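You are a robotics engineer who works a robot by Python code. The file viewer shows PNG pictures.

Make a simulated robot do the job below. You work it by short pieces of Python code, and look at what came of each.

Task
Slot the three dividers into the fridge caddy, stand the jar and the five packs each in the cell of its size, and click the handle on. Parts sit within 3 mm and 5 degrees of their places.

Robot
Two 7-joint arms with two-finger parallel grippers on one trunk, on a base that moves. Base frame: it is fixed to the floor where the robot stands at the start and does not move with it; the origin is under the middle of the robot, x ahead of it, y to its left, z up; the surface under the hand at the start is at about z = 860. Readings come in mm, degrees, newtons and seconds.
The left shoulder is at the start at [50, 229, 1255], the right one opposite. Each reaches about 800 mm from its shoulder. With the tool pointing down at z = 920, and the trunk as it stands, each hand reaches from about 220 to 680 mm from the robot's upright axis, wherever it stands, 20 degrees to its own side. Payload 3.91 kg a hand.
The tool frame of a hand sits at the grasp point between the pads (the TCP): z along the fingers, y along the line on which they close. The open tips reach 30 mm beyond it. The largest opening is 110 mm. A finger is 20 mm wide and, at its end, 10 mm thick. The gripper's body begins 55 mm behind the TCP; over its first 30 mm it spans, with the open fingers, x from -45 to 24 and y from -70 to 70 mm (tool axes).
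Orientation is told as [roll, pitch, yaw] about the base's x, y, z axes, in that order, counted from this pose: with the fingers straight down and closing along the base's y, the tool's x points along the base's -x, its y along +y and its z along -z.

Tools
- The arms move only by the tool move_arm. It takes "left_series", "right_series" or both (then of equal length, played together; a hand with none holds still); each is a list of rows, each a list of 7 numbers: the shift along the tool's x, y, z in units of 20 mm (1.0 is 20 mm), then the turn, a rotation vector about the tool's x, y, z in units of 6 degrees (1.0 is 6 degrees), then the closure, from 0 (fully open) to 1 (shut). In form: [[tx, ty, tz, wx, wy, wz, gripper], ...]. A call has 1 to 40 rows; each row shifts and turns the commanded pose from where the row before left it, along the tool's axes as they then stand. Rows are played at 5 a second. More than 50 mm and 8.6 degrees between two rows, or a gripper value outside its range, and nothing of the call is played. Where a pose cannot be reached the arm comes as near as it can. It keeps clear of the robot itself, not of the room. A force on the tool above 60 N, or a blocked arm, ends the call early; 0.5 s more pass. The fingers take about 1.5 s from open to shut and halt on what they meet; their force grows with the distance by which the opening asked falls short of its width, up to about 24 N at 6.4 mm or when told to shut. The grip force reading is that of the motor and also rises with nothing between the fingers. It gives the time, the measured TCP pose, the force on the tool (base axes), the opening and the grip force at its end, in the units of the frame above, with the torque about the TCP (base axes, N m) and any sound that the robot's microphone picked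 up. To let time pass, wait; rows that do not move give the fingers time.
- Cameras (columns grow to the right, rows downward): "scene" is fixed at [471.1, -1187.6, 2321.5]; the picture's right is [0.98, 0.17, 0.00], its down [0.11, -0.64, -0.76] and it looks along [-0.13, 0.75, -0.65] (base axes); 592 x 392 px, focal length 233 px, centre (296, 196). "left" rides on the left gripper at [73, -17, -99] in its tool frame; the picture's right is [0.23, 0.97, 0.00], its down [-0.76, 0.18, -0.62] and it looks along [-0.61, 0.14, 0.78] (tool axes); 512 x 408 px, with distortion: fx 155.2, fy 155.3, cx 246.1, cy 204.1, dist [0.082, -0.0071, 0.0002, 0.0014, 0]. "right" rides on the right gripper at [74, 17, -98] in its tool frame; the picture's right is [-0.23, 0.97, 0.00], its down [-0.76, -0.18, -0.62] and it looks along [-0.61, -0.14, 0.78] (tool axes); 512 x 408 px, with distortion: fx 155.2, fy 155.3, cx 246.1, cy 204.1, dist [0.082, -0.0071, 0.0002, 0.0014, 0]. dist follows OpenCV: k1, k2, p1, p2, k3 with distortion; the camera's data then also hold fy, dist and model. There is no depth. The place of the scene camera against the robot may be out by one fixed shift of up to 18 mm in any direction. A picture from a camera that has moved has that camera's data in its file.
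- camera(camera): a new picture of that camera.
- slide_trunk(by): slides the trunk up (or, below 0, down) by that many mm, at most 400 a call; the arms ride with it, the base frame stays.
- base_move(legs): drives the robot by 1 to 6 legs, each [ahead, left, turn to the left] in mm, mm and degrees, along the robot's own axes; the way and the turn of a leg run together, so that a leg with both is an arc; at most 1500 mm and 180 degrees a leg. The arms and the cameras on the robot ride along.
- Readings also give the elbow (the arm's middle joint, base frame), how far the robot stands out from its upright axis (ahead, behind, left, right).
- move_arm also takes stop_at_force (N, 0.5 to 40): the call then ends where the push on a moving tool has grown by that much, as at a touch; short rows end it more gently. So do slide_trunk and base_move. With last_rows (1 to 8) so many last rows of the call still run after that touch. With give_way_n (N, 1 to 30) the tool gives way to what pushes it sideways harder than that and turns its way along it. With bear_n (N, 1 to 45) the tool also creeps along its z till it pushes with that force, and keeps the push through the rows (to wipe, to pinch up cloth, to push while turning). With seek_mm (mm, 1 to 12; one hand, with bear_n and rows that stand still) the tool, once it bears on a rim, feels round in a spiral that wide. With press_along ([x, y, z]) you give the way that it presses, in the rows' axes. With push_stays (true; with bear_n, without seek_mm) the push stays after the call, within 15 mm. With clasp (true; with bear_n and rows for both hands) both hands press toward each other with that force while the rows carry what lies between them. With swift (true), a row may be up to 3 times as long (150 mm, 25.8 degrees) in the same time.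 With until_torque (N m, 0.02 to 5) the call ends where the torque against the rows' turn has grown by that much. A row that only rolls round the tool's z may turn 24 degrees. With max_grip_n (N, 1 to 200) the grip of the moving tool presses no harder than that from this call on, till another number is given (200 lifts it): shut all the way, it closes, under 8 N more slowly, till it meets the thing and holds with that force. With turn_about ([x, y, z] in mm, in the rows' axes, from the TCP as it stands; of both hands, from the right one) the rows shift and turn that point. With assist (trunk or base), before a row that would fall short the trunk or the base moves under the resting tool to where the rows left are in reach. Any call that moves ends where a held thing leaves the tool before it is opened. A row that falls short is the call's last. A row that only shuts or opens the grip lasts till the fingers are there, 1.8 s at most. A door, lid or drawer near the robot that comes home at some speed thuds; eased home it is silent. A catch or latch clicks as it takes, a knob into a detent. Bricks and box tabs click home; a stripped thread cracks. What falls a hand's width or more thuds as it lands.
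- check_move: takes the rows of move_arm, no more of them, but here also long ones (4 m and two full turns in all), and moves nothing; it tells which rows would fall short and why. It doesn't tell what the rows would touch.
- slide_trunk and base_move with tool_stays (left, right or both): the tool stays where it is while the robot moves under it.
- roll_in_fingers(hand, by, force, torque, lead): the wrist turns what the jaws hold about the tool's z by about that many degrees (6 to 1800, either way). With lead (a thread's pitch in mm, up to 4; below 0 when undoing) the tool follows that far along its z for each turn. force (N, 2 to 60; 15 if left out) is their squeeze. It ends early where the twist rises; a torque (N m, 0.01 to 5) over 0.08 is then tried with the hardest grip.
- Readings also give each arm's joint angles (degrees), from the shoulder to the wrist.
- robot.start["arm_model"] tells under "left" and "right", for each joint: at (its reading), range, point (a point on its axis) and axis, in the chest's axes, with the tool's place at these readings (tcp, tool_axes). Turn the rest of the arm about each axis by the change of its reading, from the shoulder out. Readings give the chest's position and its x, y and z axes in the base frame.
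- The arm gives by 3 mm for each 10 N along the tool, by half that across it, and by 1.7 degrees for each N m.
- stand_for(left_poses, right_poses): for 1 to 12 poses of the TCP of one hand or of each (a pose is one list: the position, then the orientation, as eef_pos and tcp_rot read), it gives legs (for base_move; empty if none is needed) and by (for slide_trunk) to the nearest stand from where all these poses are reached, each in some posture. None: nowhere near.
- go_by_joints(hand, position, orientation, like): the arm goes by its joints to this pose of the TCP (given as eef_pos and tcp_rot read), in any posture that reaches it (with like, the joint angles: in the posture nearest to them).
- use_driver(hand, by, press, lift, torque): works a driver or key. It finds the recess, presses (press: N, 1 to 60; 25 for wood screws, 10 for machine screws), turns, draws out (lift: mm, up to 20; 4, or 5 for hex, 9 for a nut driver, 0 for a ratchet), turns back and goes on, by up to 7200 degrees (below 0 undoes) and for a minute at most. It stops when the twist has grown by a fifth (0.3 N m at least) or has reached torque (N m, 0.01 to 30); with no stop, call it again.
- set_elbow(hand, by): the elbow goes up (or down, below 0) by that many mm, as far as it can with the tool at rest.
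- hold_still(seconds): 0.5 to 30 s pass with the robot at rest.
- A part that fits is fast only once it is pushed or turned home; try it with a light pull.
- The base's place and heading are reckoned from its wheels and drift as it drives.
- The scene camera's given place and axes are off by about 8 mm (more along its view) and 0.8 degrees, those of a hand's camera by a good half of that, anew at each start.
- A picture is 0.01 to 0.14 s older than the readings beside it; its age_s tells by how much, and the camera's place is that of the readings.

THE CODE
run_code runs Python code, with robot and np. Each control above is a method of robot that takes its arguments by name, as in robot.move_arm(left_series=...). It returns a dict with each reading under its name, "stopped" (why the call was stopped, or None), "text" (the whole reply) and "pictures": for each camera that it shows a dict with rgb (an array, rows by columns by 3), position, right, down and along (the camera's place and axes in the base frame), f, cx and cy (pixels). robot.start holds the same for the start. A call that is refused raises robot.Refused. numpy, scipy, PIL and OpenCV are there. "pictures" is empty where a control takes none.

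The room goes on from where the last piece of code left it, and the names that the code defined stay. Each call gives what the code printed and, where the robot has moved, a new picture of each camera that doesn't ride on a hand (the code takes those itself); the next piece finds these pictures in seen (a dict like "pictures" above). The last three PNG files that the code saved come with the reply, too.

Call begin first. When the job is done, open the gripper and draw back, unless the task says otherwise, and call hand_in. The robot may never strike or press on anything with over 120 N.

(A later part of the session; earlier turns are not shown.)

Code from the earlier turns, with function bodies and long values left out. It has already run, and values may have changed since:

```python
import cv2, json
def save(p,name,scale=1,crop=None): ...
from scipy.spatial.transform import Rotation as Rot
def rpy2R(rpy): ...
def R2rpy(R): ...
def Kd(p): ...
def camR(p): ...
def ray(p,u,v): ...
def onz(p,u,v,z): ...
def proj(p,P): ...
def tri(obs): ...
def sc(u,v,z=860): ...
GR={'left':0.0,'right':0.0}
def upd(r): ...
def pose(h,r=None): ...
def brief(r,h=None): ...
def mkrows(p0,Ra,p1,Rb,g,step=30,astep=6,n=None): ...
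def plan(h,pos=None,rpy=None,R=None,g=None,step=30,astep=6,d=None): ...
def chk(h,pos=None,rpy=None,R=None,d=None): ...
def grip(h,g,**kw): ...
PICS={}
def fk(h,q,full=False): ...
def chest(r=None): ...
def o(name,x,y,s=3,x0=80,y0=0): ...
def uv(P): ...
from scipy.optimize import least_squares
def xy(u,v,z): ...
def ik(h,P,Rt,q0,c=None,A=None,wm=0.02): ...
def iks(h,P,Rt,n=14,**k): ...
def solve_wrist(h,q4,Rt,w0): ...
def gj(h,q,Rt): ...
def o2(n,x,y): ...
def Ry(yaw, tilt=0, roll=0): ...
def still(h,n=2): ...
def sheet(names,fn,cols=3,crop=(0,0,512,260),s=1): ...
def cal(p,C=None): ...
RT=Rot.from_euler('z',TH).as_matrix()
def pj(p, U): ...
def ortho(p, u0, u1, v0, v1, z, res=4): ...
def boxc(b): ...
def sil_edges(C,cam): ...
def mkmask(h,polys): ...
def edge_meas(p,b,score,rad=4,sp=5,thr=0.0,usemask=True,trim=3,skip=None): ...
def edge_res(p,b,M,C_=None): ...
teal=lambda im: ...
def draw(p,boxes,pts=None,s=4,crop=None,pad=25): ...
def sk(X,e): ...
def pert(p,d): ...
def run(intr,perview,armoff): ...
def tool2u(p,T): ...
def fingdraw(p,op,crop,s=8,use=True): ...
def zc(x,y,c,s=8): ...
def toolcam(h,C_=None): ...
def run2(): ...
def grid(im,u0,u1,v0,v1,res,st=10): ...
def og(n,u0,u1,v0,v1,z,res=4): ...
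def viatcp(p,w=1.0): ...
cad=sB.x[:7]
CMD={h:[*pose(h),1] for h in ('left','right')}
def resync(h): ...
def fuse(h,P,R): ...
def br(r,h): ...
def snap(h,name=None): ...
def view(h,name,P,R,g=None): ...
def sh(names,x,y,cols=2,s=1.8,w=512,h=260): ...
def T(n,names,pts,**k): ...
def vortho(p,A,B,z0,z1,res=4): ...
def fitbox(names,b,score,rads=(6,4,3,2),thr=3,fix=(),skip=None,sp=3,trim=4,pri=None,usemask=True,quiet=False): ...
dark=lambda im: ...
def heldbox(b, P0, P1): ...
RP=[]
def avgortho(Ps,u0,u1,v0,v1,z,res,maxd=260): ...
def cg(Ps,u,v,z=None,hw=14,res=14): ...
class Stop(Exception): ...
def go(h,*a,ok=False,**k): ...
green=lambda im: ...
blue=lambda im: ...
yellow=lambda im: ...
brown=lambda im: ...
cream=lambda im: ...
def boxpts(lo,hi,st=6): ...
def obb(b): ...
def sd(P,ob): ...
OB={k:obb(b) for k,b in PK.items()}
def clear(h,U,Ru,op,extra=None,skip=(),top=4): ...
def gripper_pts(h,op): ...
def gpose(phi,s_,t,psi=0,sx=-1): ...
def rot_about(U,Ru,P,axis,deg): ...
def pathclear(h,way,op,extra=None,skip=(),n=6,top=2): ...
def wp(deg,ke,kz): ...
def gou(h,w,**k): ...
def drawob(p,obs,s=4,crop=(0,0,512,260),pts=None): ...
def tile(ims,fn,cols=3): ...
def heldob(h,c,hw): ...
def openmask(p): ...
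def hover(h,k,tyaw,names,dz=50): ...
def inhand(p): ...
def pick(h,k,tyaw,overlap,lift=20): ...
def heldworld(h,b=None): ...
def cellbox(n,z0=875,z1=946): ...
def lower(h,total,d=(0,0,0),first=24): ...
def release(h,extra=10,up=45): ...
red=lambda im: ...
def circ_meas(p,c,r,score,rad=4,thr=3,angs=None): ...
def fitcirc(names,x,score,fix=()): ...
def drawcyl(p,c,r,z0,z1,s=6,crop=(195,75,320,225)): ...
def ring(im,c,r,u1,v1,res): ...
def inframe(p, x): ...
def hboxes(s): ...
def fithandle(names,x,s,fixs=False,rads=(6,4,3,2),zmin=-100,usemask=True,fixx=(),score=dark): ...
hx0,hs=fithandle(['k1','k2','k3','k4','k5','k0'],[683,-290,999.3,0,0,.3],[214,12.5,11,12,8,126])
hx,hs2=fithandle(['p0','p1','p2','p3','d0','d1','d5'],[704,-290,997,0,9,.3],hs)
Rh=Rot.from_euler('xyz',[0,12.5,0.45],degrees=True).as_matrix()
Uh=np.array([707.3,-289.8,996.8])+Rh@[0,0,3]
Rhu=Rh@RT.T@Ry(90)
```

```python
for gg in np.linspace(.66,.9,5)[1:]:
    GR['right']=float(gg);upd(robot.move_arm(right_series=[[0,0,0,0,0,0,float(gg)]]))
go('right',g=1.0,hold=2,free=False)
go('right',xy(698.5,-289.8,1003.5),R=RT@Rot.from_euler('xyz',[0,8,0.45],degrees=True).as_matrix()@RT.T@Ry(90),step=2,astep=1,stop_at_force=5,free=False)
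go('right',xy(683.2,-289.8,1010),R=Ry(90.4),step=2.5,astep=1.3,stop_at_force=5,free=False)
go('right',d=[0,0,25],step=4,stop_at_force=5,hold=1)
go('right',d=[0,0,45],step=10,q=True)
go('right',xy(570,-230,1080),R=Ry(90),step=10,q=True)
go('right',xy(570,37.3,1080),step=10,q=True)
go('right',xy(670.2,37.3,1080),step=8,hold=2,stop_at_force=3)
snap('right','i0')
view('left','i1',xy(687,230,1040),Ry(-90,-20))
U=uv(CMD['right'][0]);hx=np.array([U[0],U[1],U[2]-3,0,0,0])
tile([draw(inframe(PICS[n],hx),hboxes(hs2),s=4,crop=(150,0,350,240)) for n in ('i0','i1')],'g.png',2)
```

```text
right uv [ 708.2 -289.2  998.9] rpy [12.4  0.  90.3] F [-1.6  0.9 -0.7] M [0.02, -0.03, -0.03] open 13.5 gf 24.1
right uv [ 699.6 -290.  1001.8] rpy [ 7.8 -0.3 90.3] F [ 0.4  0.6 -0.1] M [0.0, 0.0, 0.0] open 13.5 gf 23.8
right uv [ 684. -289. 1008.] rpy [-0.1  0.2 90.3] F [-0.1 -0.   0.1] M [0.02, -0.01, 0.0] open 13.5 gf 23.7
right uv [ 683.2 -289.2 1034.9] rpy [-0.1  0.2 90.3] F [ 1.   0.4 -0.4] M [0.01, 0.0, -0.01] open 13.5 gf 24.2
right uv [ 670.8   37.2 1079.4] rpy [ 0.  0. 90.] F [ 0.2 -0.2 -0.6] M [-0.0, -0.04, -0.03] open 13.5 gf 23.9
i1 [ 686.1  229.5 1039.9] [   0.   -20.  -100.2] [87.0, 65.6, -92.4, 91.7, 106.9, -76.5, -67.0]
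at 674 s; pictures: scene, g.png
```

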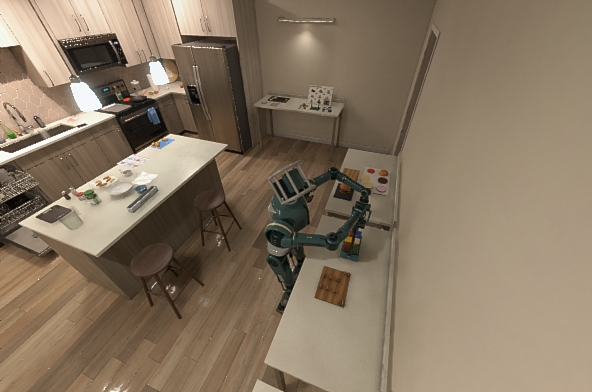

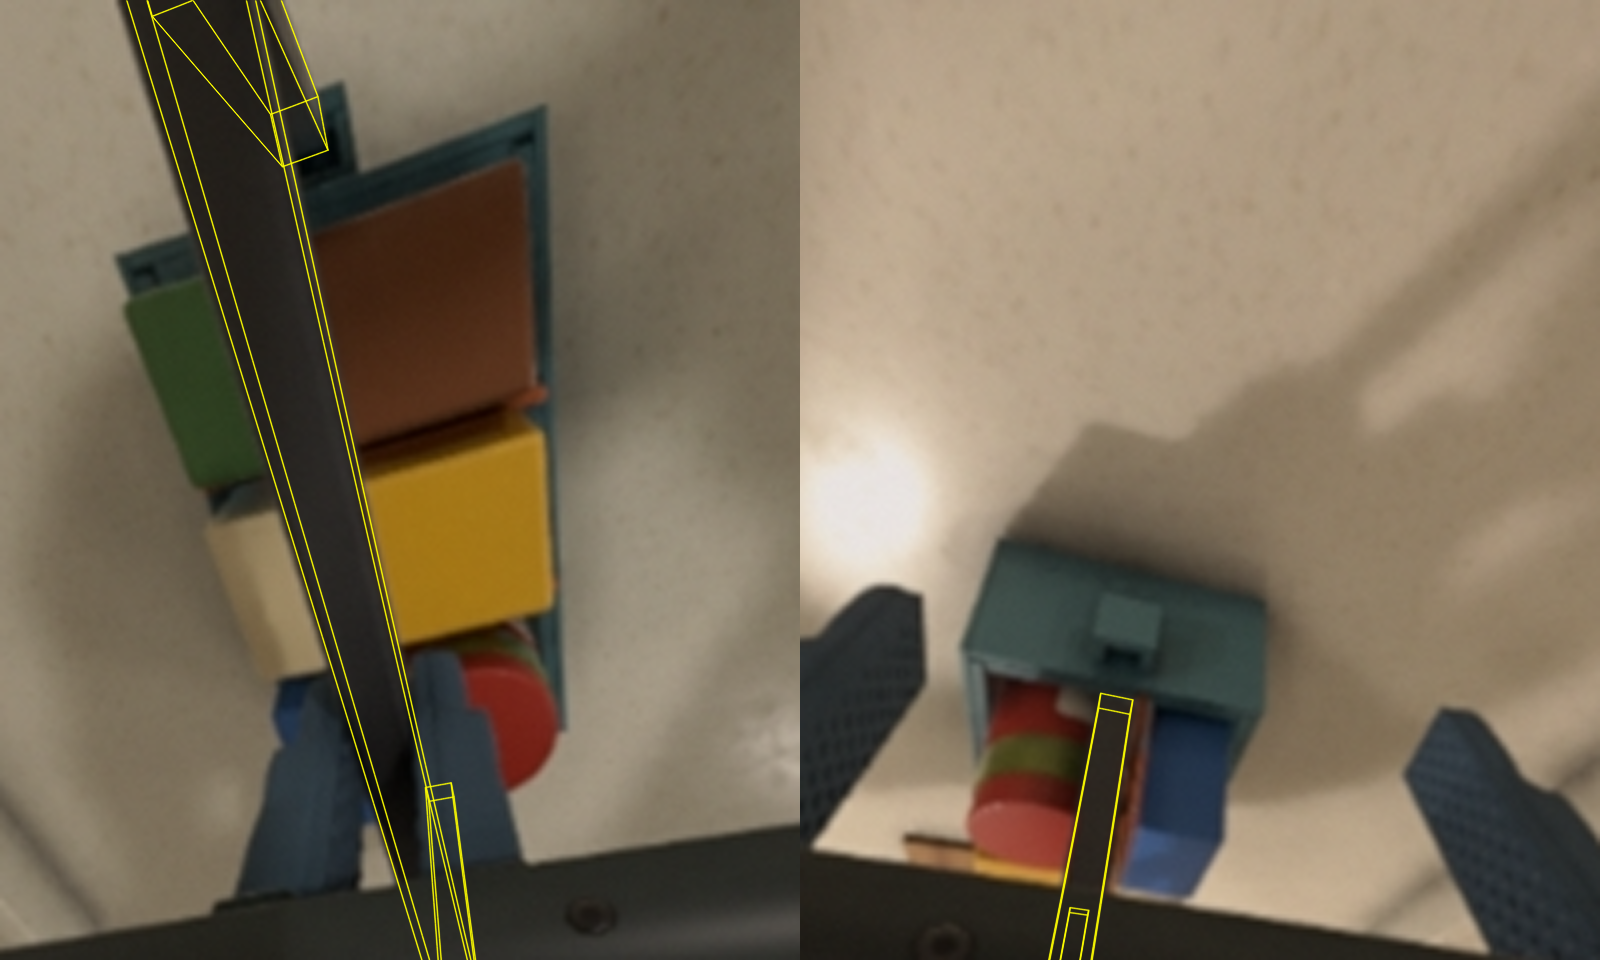

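```python
go('right',xy(670.2,37.3,1057),step=4,hold=2,stop_at_force=3)
OB['hbar']=obb([670,37,0,14,216,1042,1056]);OB['hlegL']=obb([670,141,0,14,9,927,1045]);OB['hlegR']=obb([670,-67,0,14,9,927,1045])
VA=(np.array([687,205,975.]),RT.T@Ry(-90,-12));VB=(np.array([585,165,975.]),RT.T@Ry(0,-22));VM=(np.array([620,260,1030.]),RT.T@Ry(-45,-15))
pathclear('left',[(uv(CMD['left'][0]),RT.T@CMD['left'][1]),VA,VM,VB],110,top=0)
view('left','i1',RT@VA[0],RT@VA[1])
gou('left',VM,q=True)
view('left','i2',RT@VB[0],RT@VB[1])
snap('right','i0')
tile([vortho('i1',(650,145.5),(690,145.5),905,965,12),vortho('i2',(663.5,161),(663.5,121),905,965,12),og('i0',645,695,-90,-45,925,14)],'o.png',3)
```

```text
right uv [ 669.3   36.6 1057.4] rpy [ 0.  0. 90.] F [-0.6 -0.5 -0.8] M [-0.01, 0.01, 0.02] open 13.5 gf 24.7
  to [687. 205. 975.] [(27.1, ('body', 'hlegL')), (27.8, ('body', 'hbar'))]
  to [ 620.  260. 1030.] [(34.9, ('body', 'hlegL')), (35.3, ('body', 'hbar'))]
  to [585. 165. 975.] [(13.6, ('f-', 'jar_in')), (19.8, ('f-', 'caddy'))]
i1 [684.2 205.6 977.4] [ -0.1 -12.2 -99.9] [84.7, 60.3, -99.2, 94.2, 97.0, -69.9, -58.4]
i2 [584.1 165.5 975.5] [  0.  -22.3 -10.1] [76.6, 71.5, -100.5, 134.6, 48.5, -68.8, 72.2]
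at 681 s; pictures: scene, o.png
```

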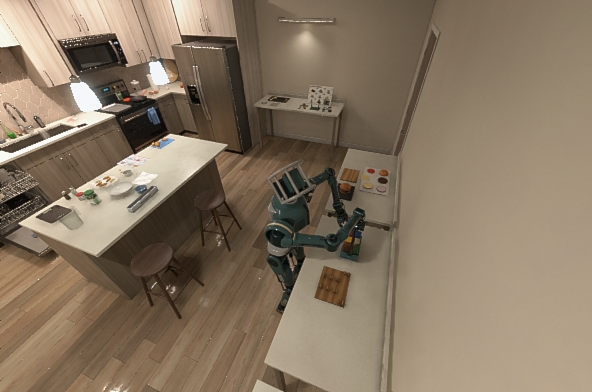

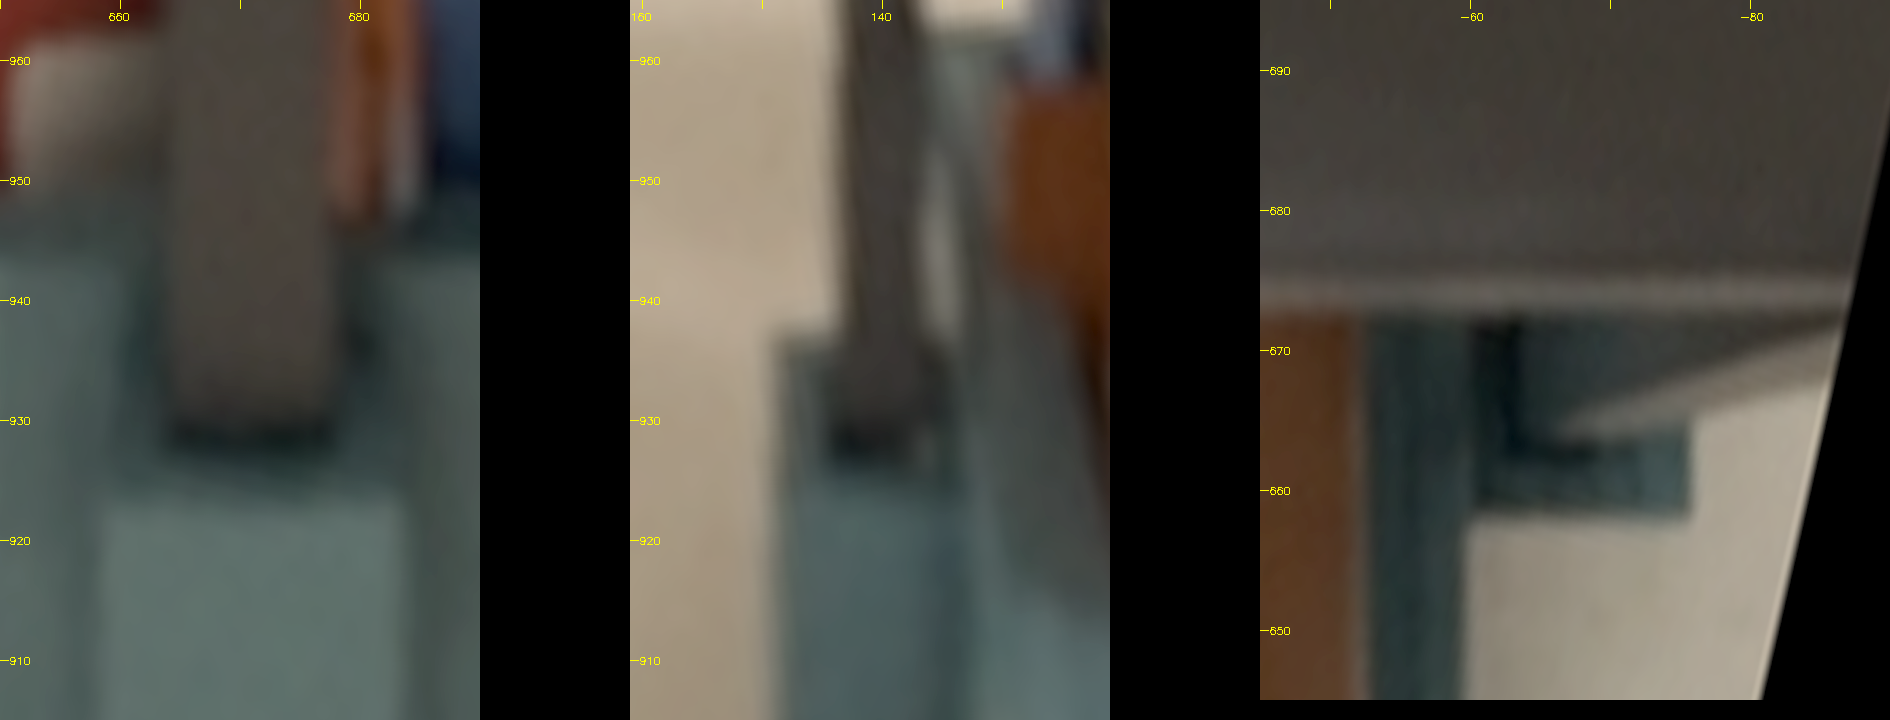

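```python
r=go('right',d=[0,0,-32],step=1,hold=1,stop_at_force=4,ok=True,free=False)
snap('right','i0');snap('left','i2')
tile([vortho('i2',(663.5,171),(663.5,111),885,985,7),og('i0',645,695,-90,-45,925,14)],'o.png',2)
```

```text
right uv [ 670.    36.9 1038.5] rpy [ 0.1  0.  90. ] F [0.9 1.4 0.2] M [-0.05, 0.12, -0.1] open 13.5 gf 23.8
  > heard: snap
  > stopped in row 23 (right hand): the force on the tool changed by as much as was asked; the commanded pose now lies on the row's line, as far along as the tool got
at 686 s; pictures: scene, o.png
```

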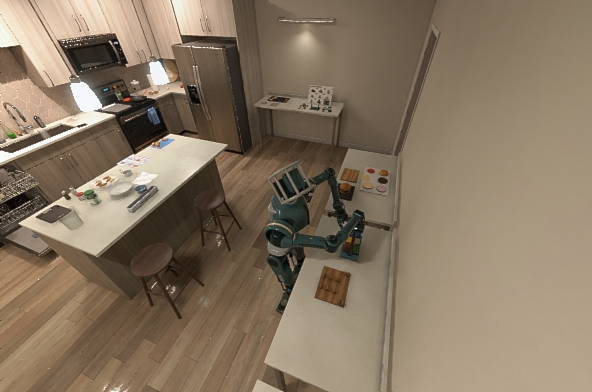

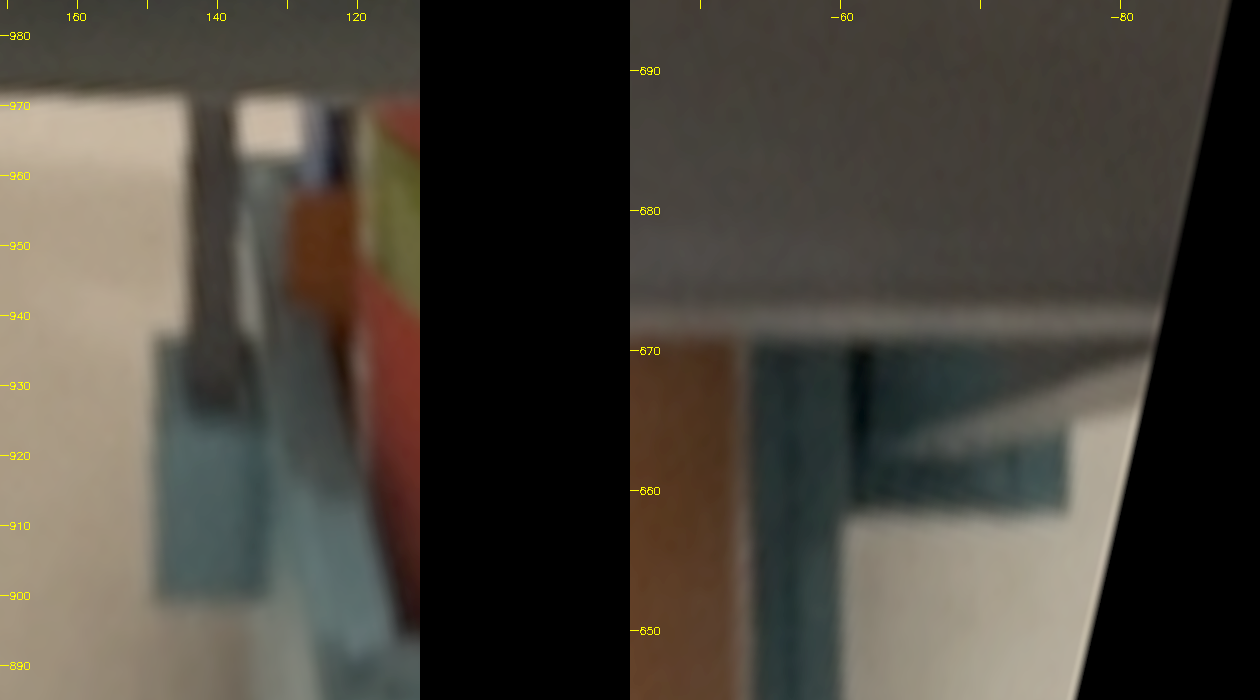

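```python
for i in range(7):
    r=go('right',d=[0,0,-1],hold=2,free=False,ok=True)
    if r['right_wrist_force'][2]>14: break
```

```text
right uv [ 670.    36.8 1038.5] rpy [ 0.1  0.  90. ] F [-0.3  2.6  3.1] M [-0.0, -0.1, -0.01] open 13.5 gf 24.1
right uv [ 669.9   36.8 1038.5] rpy [ 0.1  0.  90. ] F [-0.2  2.5  4.5] M [0.03, 0.1, -0.04] open 13.5 gf 23.8
right uv [ 669.9   36.8 1038.5] rpy [ 0.1  0.  90. ] F [-0.   3.6  6.3] M [-0.04, 0.03, -0.06] open 13.5 gf 24.2
right uv [ 669.9   36.8 1038.5] rpy [ 0.1  0.  90. ] F [0.4 1.8 8.3] M [-0.06, 0.13, -0.04] open 13.5 gf 24.2
right uv [ 669.9   36.8 1038.5] rpy [ 0.1  0.  90. ] F [0.6 2.2 9.8] M [-0.07, 0.08, -0.09] open 13.5 gf 24.0
right uv [ 669.9   36.8 1038.5] rpy [ 0.  0. 90.] F [ 1.1  2.7 12.1] M [-0.08, 0.06, -0.04] open 13.5 gf 24.0
right uv [ 669.9   36.8 1038.5] rpy [ 0.  0. 90.] F [ 0.8  1.4 14.5] M [-0.11, 0.06, -0.04] open 13.5 gf 24.3
at 691 s; pictures: scene
```

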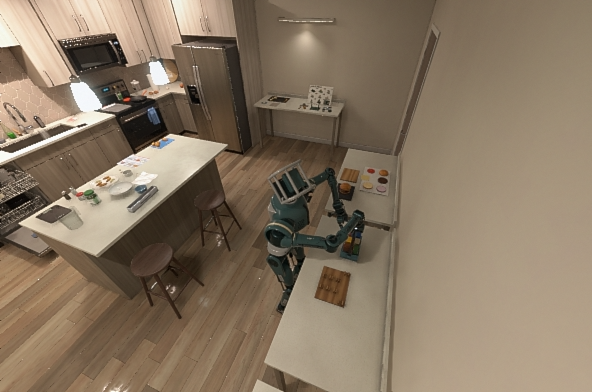

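```python
go('right',d=[0,0,7],step=1.5,hold=2,free=False)
for i in range(5):
    r=go('right',d=[0,0,1],hold=2,free=False,ok=True)
    if r['right_wrist_force'][2]<-5.5: break
snap('left','i3');snap('right','i4')
tile([vortho(n,(663.5,171),(663.5,111),855,985,7) for n in ('i2','i3')],'o.png',2)
```

```text
right uv [ 669.9   36.8 1038.5] rpy [ 0.  0. 90.] F [0.1 3.  0.4] M [-0.02, -0.04, -0.08] open 13.5 gf 24.0
right uv [ 669.9   36.8 1038.5] rpy [ 0.  0. 90.] F [ 0.   2.8 -1.4] M [-0.02, -0.08, -0.04] open 13.5 gf 23.3
right uv [ 669.9   36.8 1038.5] rpy [ 0.  0. 90.] F [-0.9  3.8 -2.2] M [0.01, -0.05, -0.03] open 13.5 gf 23.8
right uv [ 669.9   36.8 1038.5] rpy [ 0.  0. 90.] F [-1.3  3.6 -6.1] M [0.07, -0.1, -0.06] open 13.5 gf 24.1
at 694 s; pictures: scene, o.png
```

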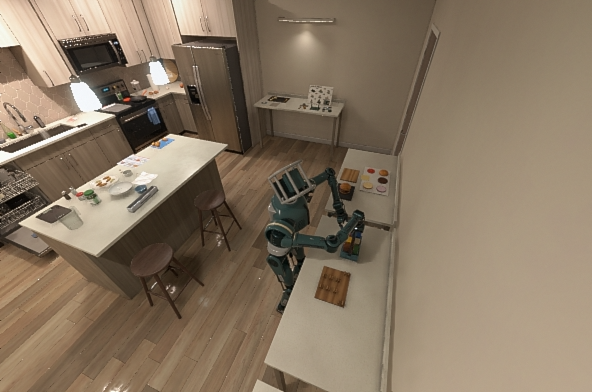

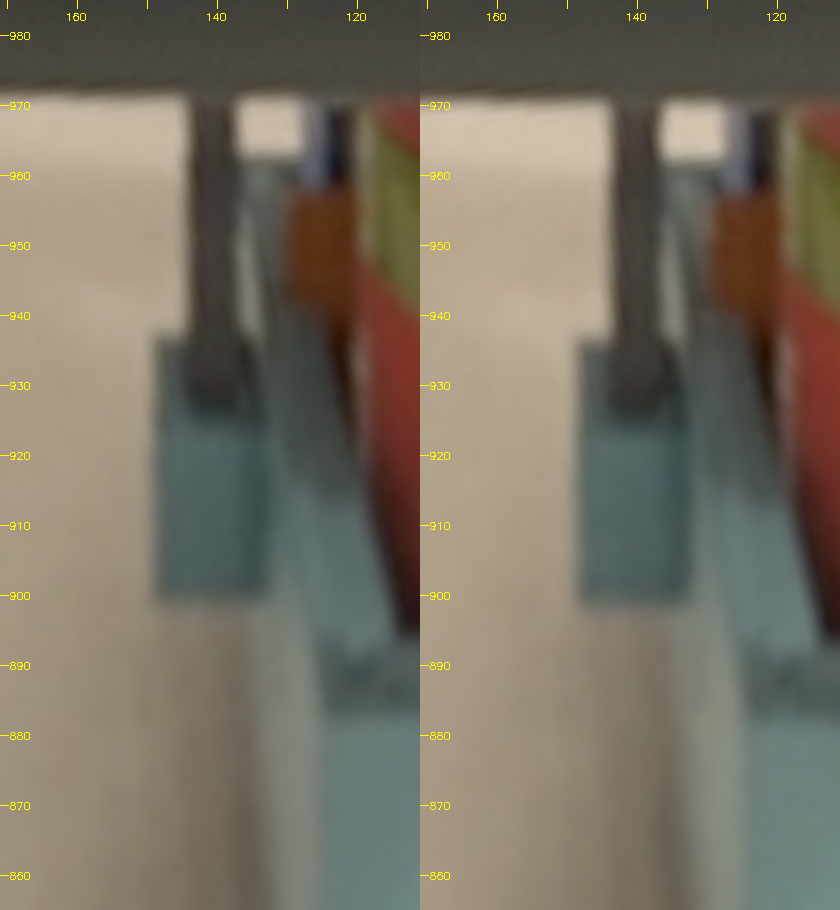

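```python
go('right',d=[0,1,-3],step=1,hold=2,free=False)
go('right',g=0.7,hold=4,free=False)
go('right',d=[0,0,55],step=6,stop_at_force=3,q=True)
go('right',d=[0,0,50],q=True,g=0.0)
go('left',xy(570,190,1090),R=Ry(0,-20),q=True)
go('right',xy(640,-130,1130),R=Ry(80,-10),q=True)
view('right','f0',xy(680,-110,1100),Ry(90,-15))
go('right',xy(620,-330,1140),R=Ry(30),q=True)
view('left','f1',xy(570,55,1080),Ry(0,-30))
view('left','f2',xy(700,55,1120),Ry(0,0))
view('left','f3',xy(790,55,1130),Ry(0,5))
view('left','f4',xy(690,190,1110),Ry(-90,-15))
view('left','f5',xy(520,55,1010),Ry(0,-45))
sheet(['f0','f1','f2','f3','f4','f5'],'sheet.png',3,crop=(120,20,380,250),s=2.4)
```

```text
right uv [ 670.    36.8 1038.5] rpy [ 0.  0. 90.] F [-2.2 -2.   1. ] M [0.04, -0.04, -0.01] open 13.5 gf 23.4
right uv [ 671.7   36.4 1037.8] rpy [ 0.  0. 90.] F [-0.5  0.1  0.8] M [0.02, 0.02, -0.01] open 33.7 gf 0.1
f0 [ 679.5 -109.9 1099.2] [ -0.3 -14.9  80. ] [81.1, 22.6, -73.9, 93.5, 87.4, -89.1, -20.6]
left uv [ 570.3  123.7 1086.5] rpy [  0.3 -25.1  -0.3] F [ 0.1  0.1 -0.4] M [0.0, -0.01, 0.01] open 109.7 gf 0.0
  > left hand out of reach, approached as far as the arm can: row 3 (row 3: joint 4 at its end (1 is at the shoulder); short by 33.0 mm and 3.0 degrees)
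Traceback (most recent call last):
  File "code100", line 10, in <module>
    view('left','f1',xy(570,55,1080),Ry(0,-30))
    ~~~~^^^^^^^^^^^^^^^^^^^^^^^^^^^^^^^^^^^^^^^
  File "code25", line 39, in view
    go(h,P,R=R,q=True,step=35,astep=7,hold=2,g=g)
    ~~^^^^^^^^^^^^^^^^^^^^^^^^^^^^^^^^^^^^^^^^^^^
  File "code32", line 6, in go
    if (r['stopped'] or 'out of reach' in r['text']) and not ok: raise Stop(r['stopped'])
                                                                 ^^^^^^^^^^^^^^^^^^^^^^^^
Stop: None
at 708 s; pictures: scene
```

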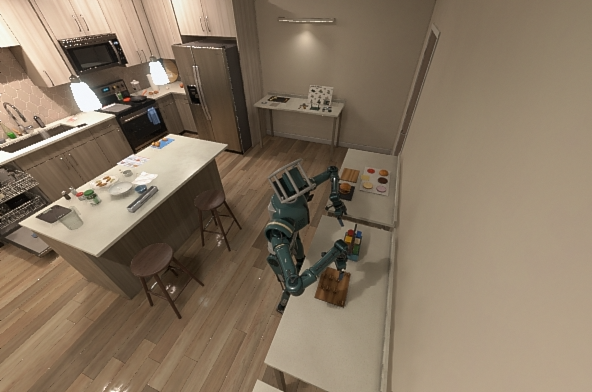

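```python
view('left','f1',xy(615,60,1110),Ry(0,-20))
view('left','f2',xy(700,55,1125),Ry(0,0))
view('left','f3',xy(785,55,1130),Ry(0,5))
view('left','f4',xy(690,190,1110),Ry(-90,-15))
view('left','f5',xy(720,60,1130),Ry(70,-5))
FN=['f0','f1','f2','f3','f4','f5']
c3,_=fitbox(FN,cad,teal,rads=(4,3,2),fix=(3,4,5,6),skip=sk,sp=5)
fin={'green':[703.6,-26.2,0,34,42,875.5,976.5],'brown':[648.6,-26.2,0,57.5,42.3,875.5,977],'yellow':[648.6,28.7,0,57.6,50,875.5,980],'cream':[703.6,28.7,0,34,50.5,875.5,986.5],'blue':[703.6,92,0,34.6,58.6,875.5,992]}
def drawtops(p,s=4,crop=(130,10,390,240)):
    im=drawob(p,[],s,crop);pc=cal(p);tf=lambda a:np.round(((a-crop[:2]+.5)*s-.5)*16).astype(np.int32)
    for b in fin.values():
        C=boxc(b)[4:];cv2.polylines(im,[tf(pj(pc,np.vstack([np.linspace(C[i],C[(i+1)%4],8) for i in range(4)])))],True,(255,255,255),1,cv2.LINE_AA,4)
    a=np.linspace(0,2*np.pi,60);cv2.polylines(im,[tf(pj(pc,np.c_[648.6+28.3*np.cos(a),92+28.3*np.sin(a),np.full(60,986.5)]))],True,(255,255,255),1,cv2.LINE_AA,4)
    return im
tile([drawtops(PICS[n]) for n in ('f0','f1','f2','f3','f4','f5')],'g.png',3)
hx3,_=fithandle(FN,[670.4,37.3,1035.5,0,0,0],hs2,fixs=True,rads=(3,2),zmin=-40)
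```

```text
f1 [ 615.6   60.2 1108.8] [ -0.1 -19.8 -10.1] [90.1, 47.8, -84.1, 128.8, 74.2, -91.3, 80.1]
f2 [ 699.3   53.7 1124.8] [ -0.2   0.4 -10.1] [92.1, 34.9, -83.4, 93.1, 92.5, -97.8, 58.3]
f3 [ 785.1   53.5 1128. ] [ -0.2   5.  -10.1] [92.8, 20.9, -83.5, 60.3, 91.9, -101.5, 40.0]
f4 [ 689.2  189.3 1110.5] [   0.1  -15.  -100.2] [89.3, 59.7, -80.1, 94.9, 102.6, -90.4, -54.0]
f5 [ 723.2   59.6 1130. ] [-0.2 -5.1 60.2] [97.1, 31.7, -87.3, 87.8, 91.6, -99.6, 126.2]
[669.4, 37.4, -0.0, 125.8, 193.0, 860.0, 930.4] med 0.48 [92, 85, 52, 49, 86, 44]
[670.26, 37.88, 1032.9, -0.16, 2.6, -0.02] [215.8, 12.2, 11.1, 12.1, 8.3, 126.0] 0.3
at 720 s; pictures: scene, g.png
```

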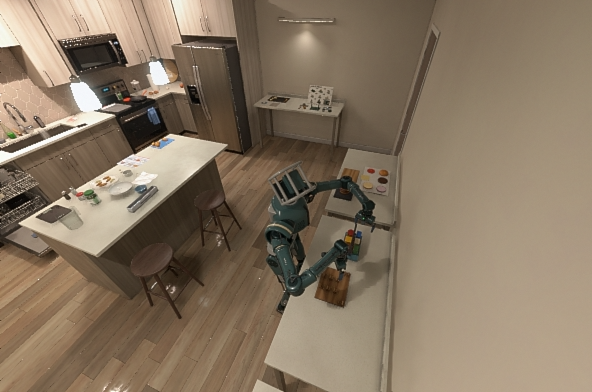

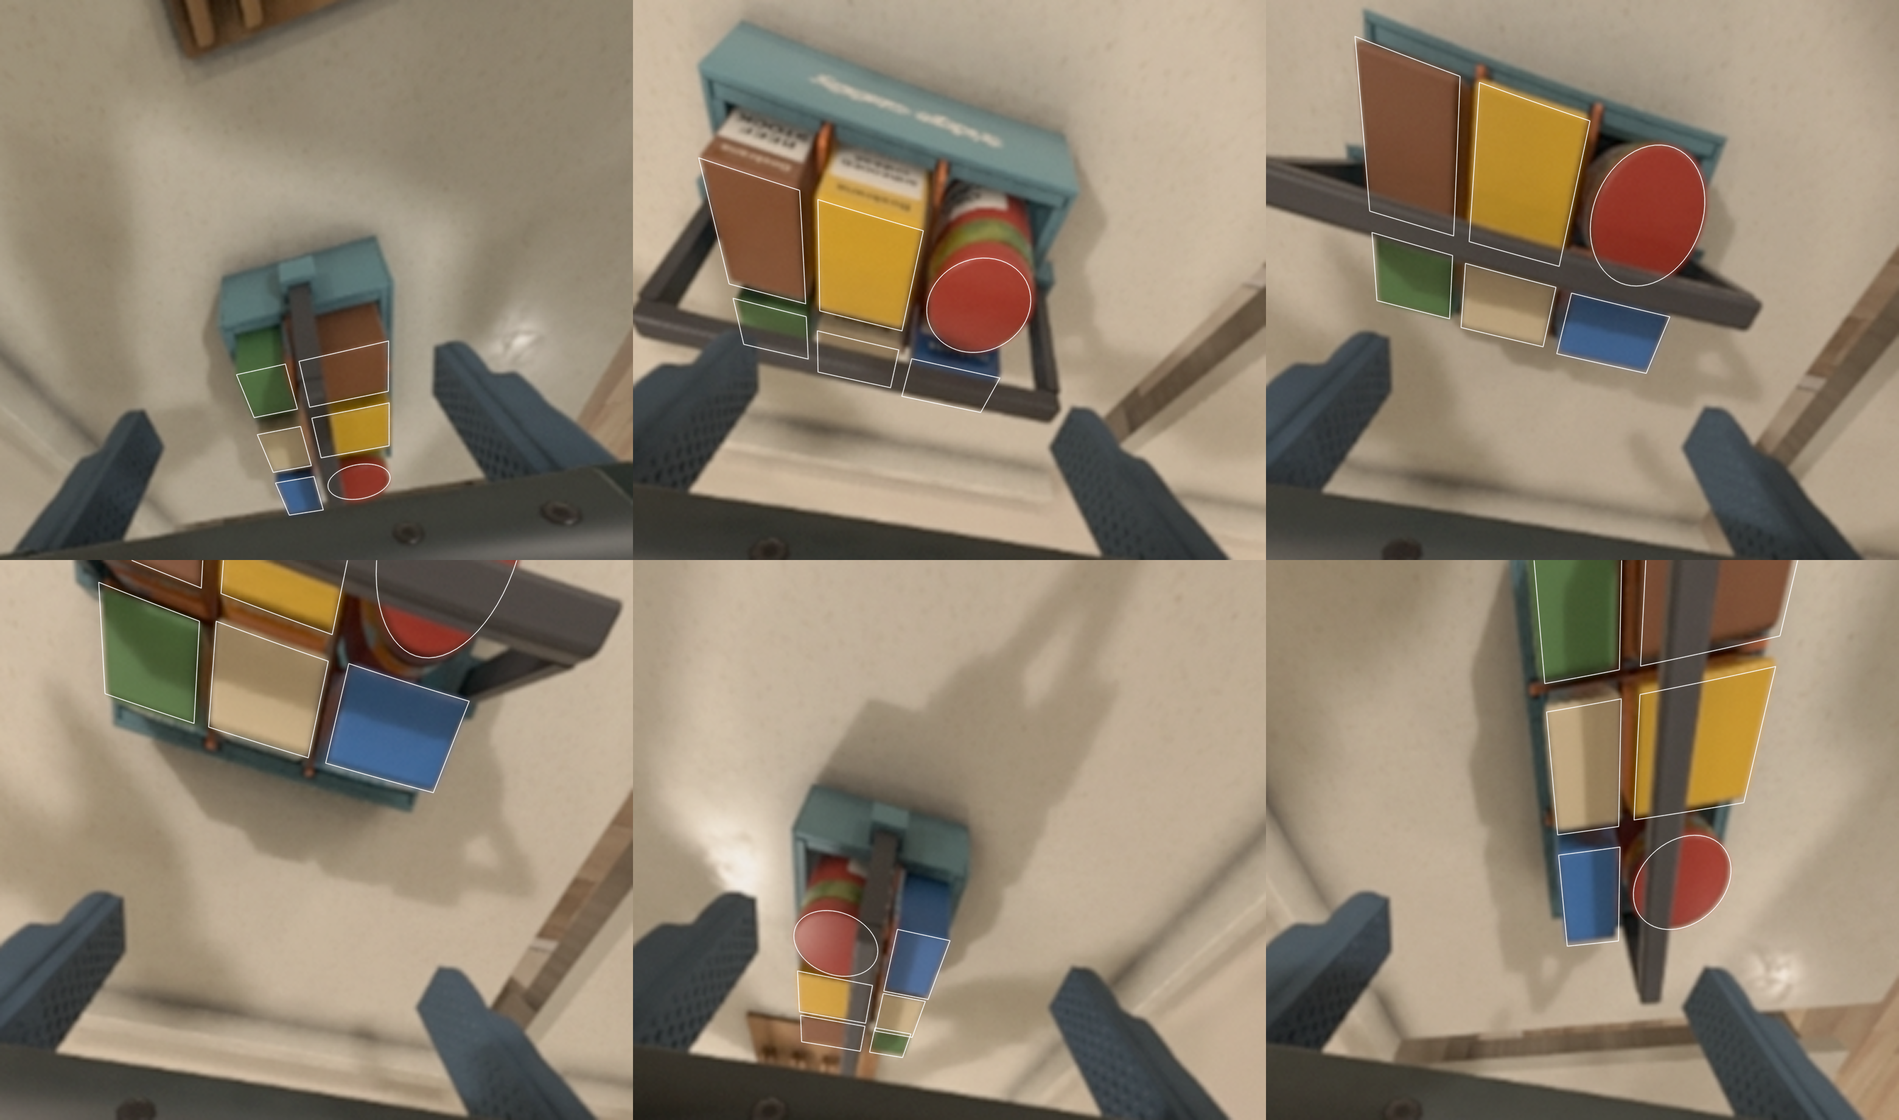

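```python
go('left',xy(680,150,1180),R=Ry(20),q=True,g=0.0)
go('left',xy(560,300,1190),R=Ry(0),hold=2)
go('right',xy(560,-430,1190),R=Ry(0),g=0.0,hold=2)
r=upd(robot.hold_still(seconds=2));br(r,'right')
save(snap('scene'),'s.png',8,(295,205,395,345))
```

```text
left uv [ 562.3  300.1 1189.7] rpy [-0.  -0.2  0.1] F [ 0.5 -0.5 -0.4] M [0.01, -0.01, 0.01] open 109.7 gf 0.1
right uv [ 561.8 -429.2 1189. ] rpy [-0.   0.2 -0. ] F [-0.1  0.6  0.5] M [-0.02, 0.03, -0.02] open 110.0 gf 0.1
right uv [ 561.8 -429.2 1188.8] rpy [0.  0.2 0.1] F [-0.1  1.2  0.3] M [0.02, 0.03, 0.0] open 110.0 gf 0.1
at 728 s; pictures: scene, s.png
```

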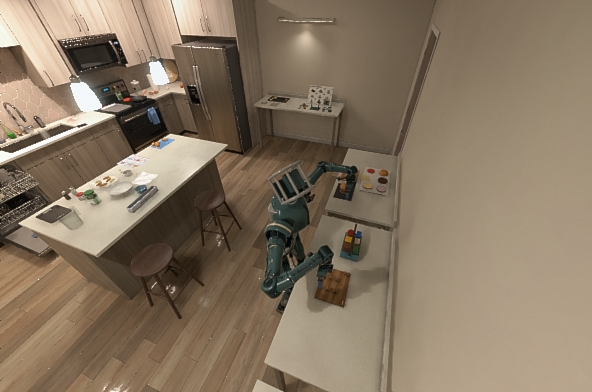

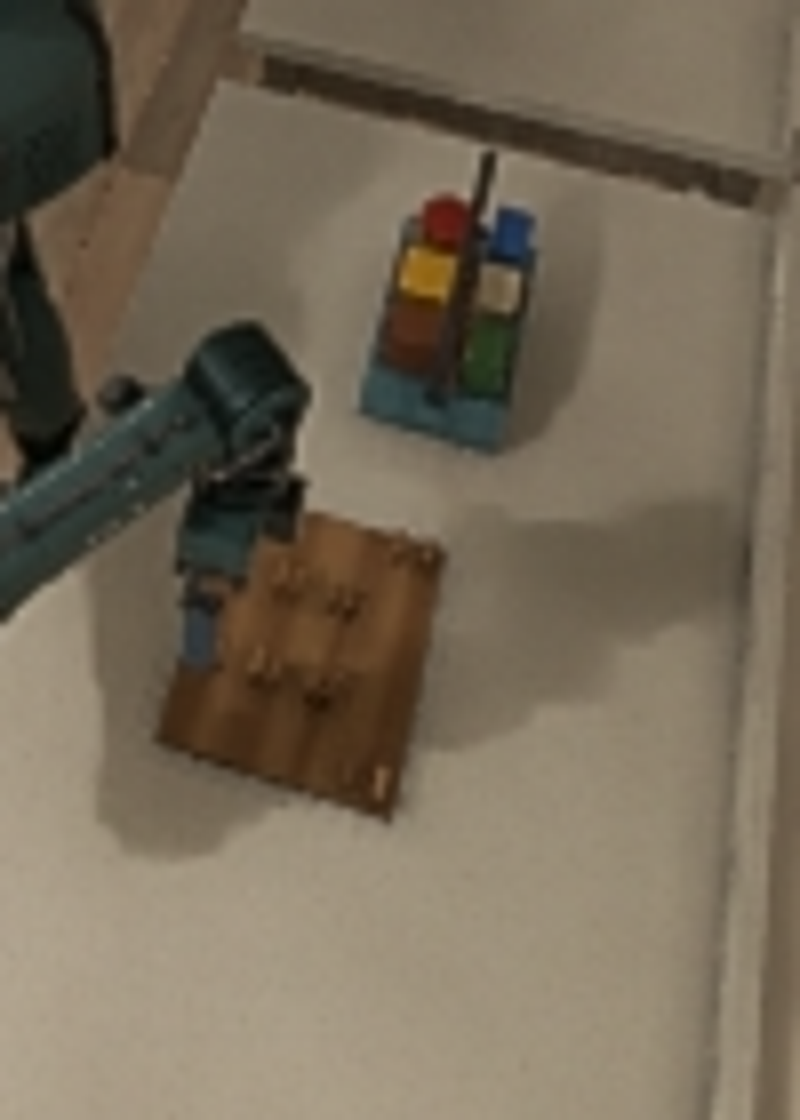

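Request:
hand_in()

```text
Handed in.
```

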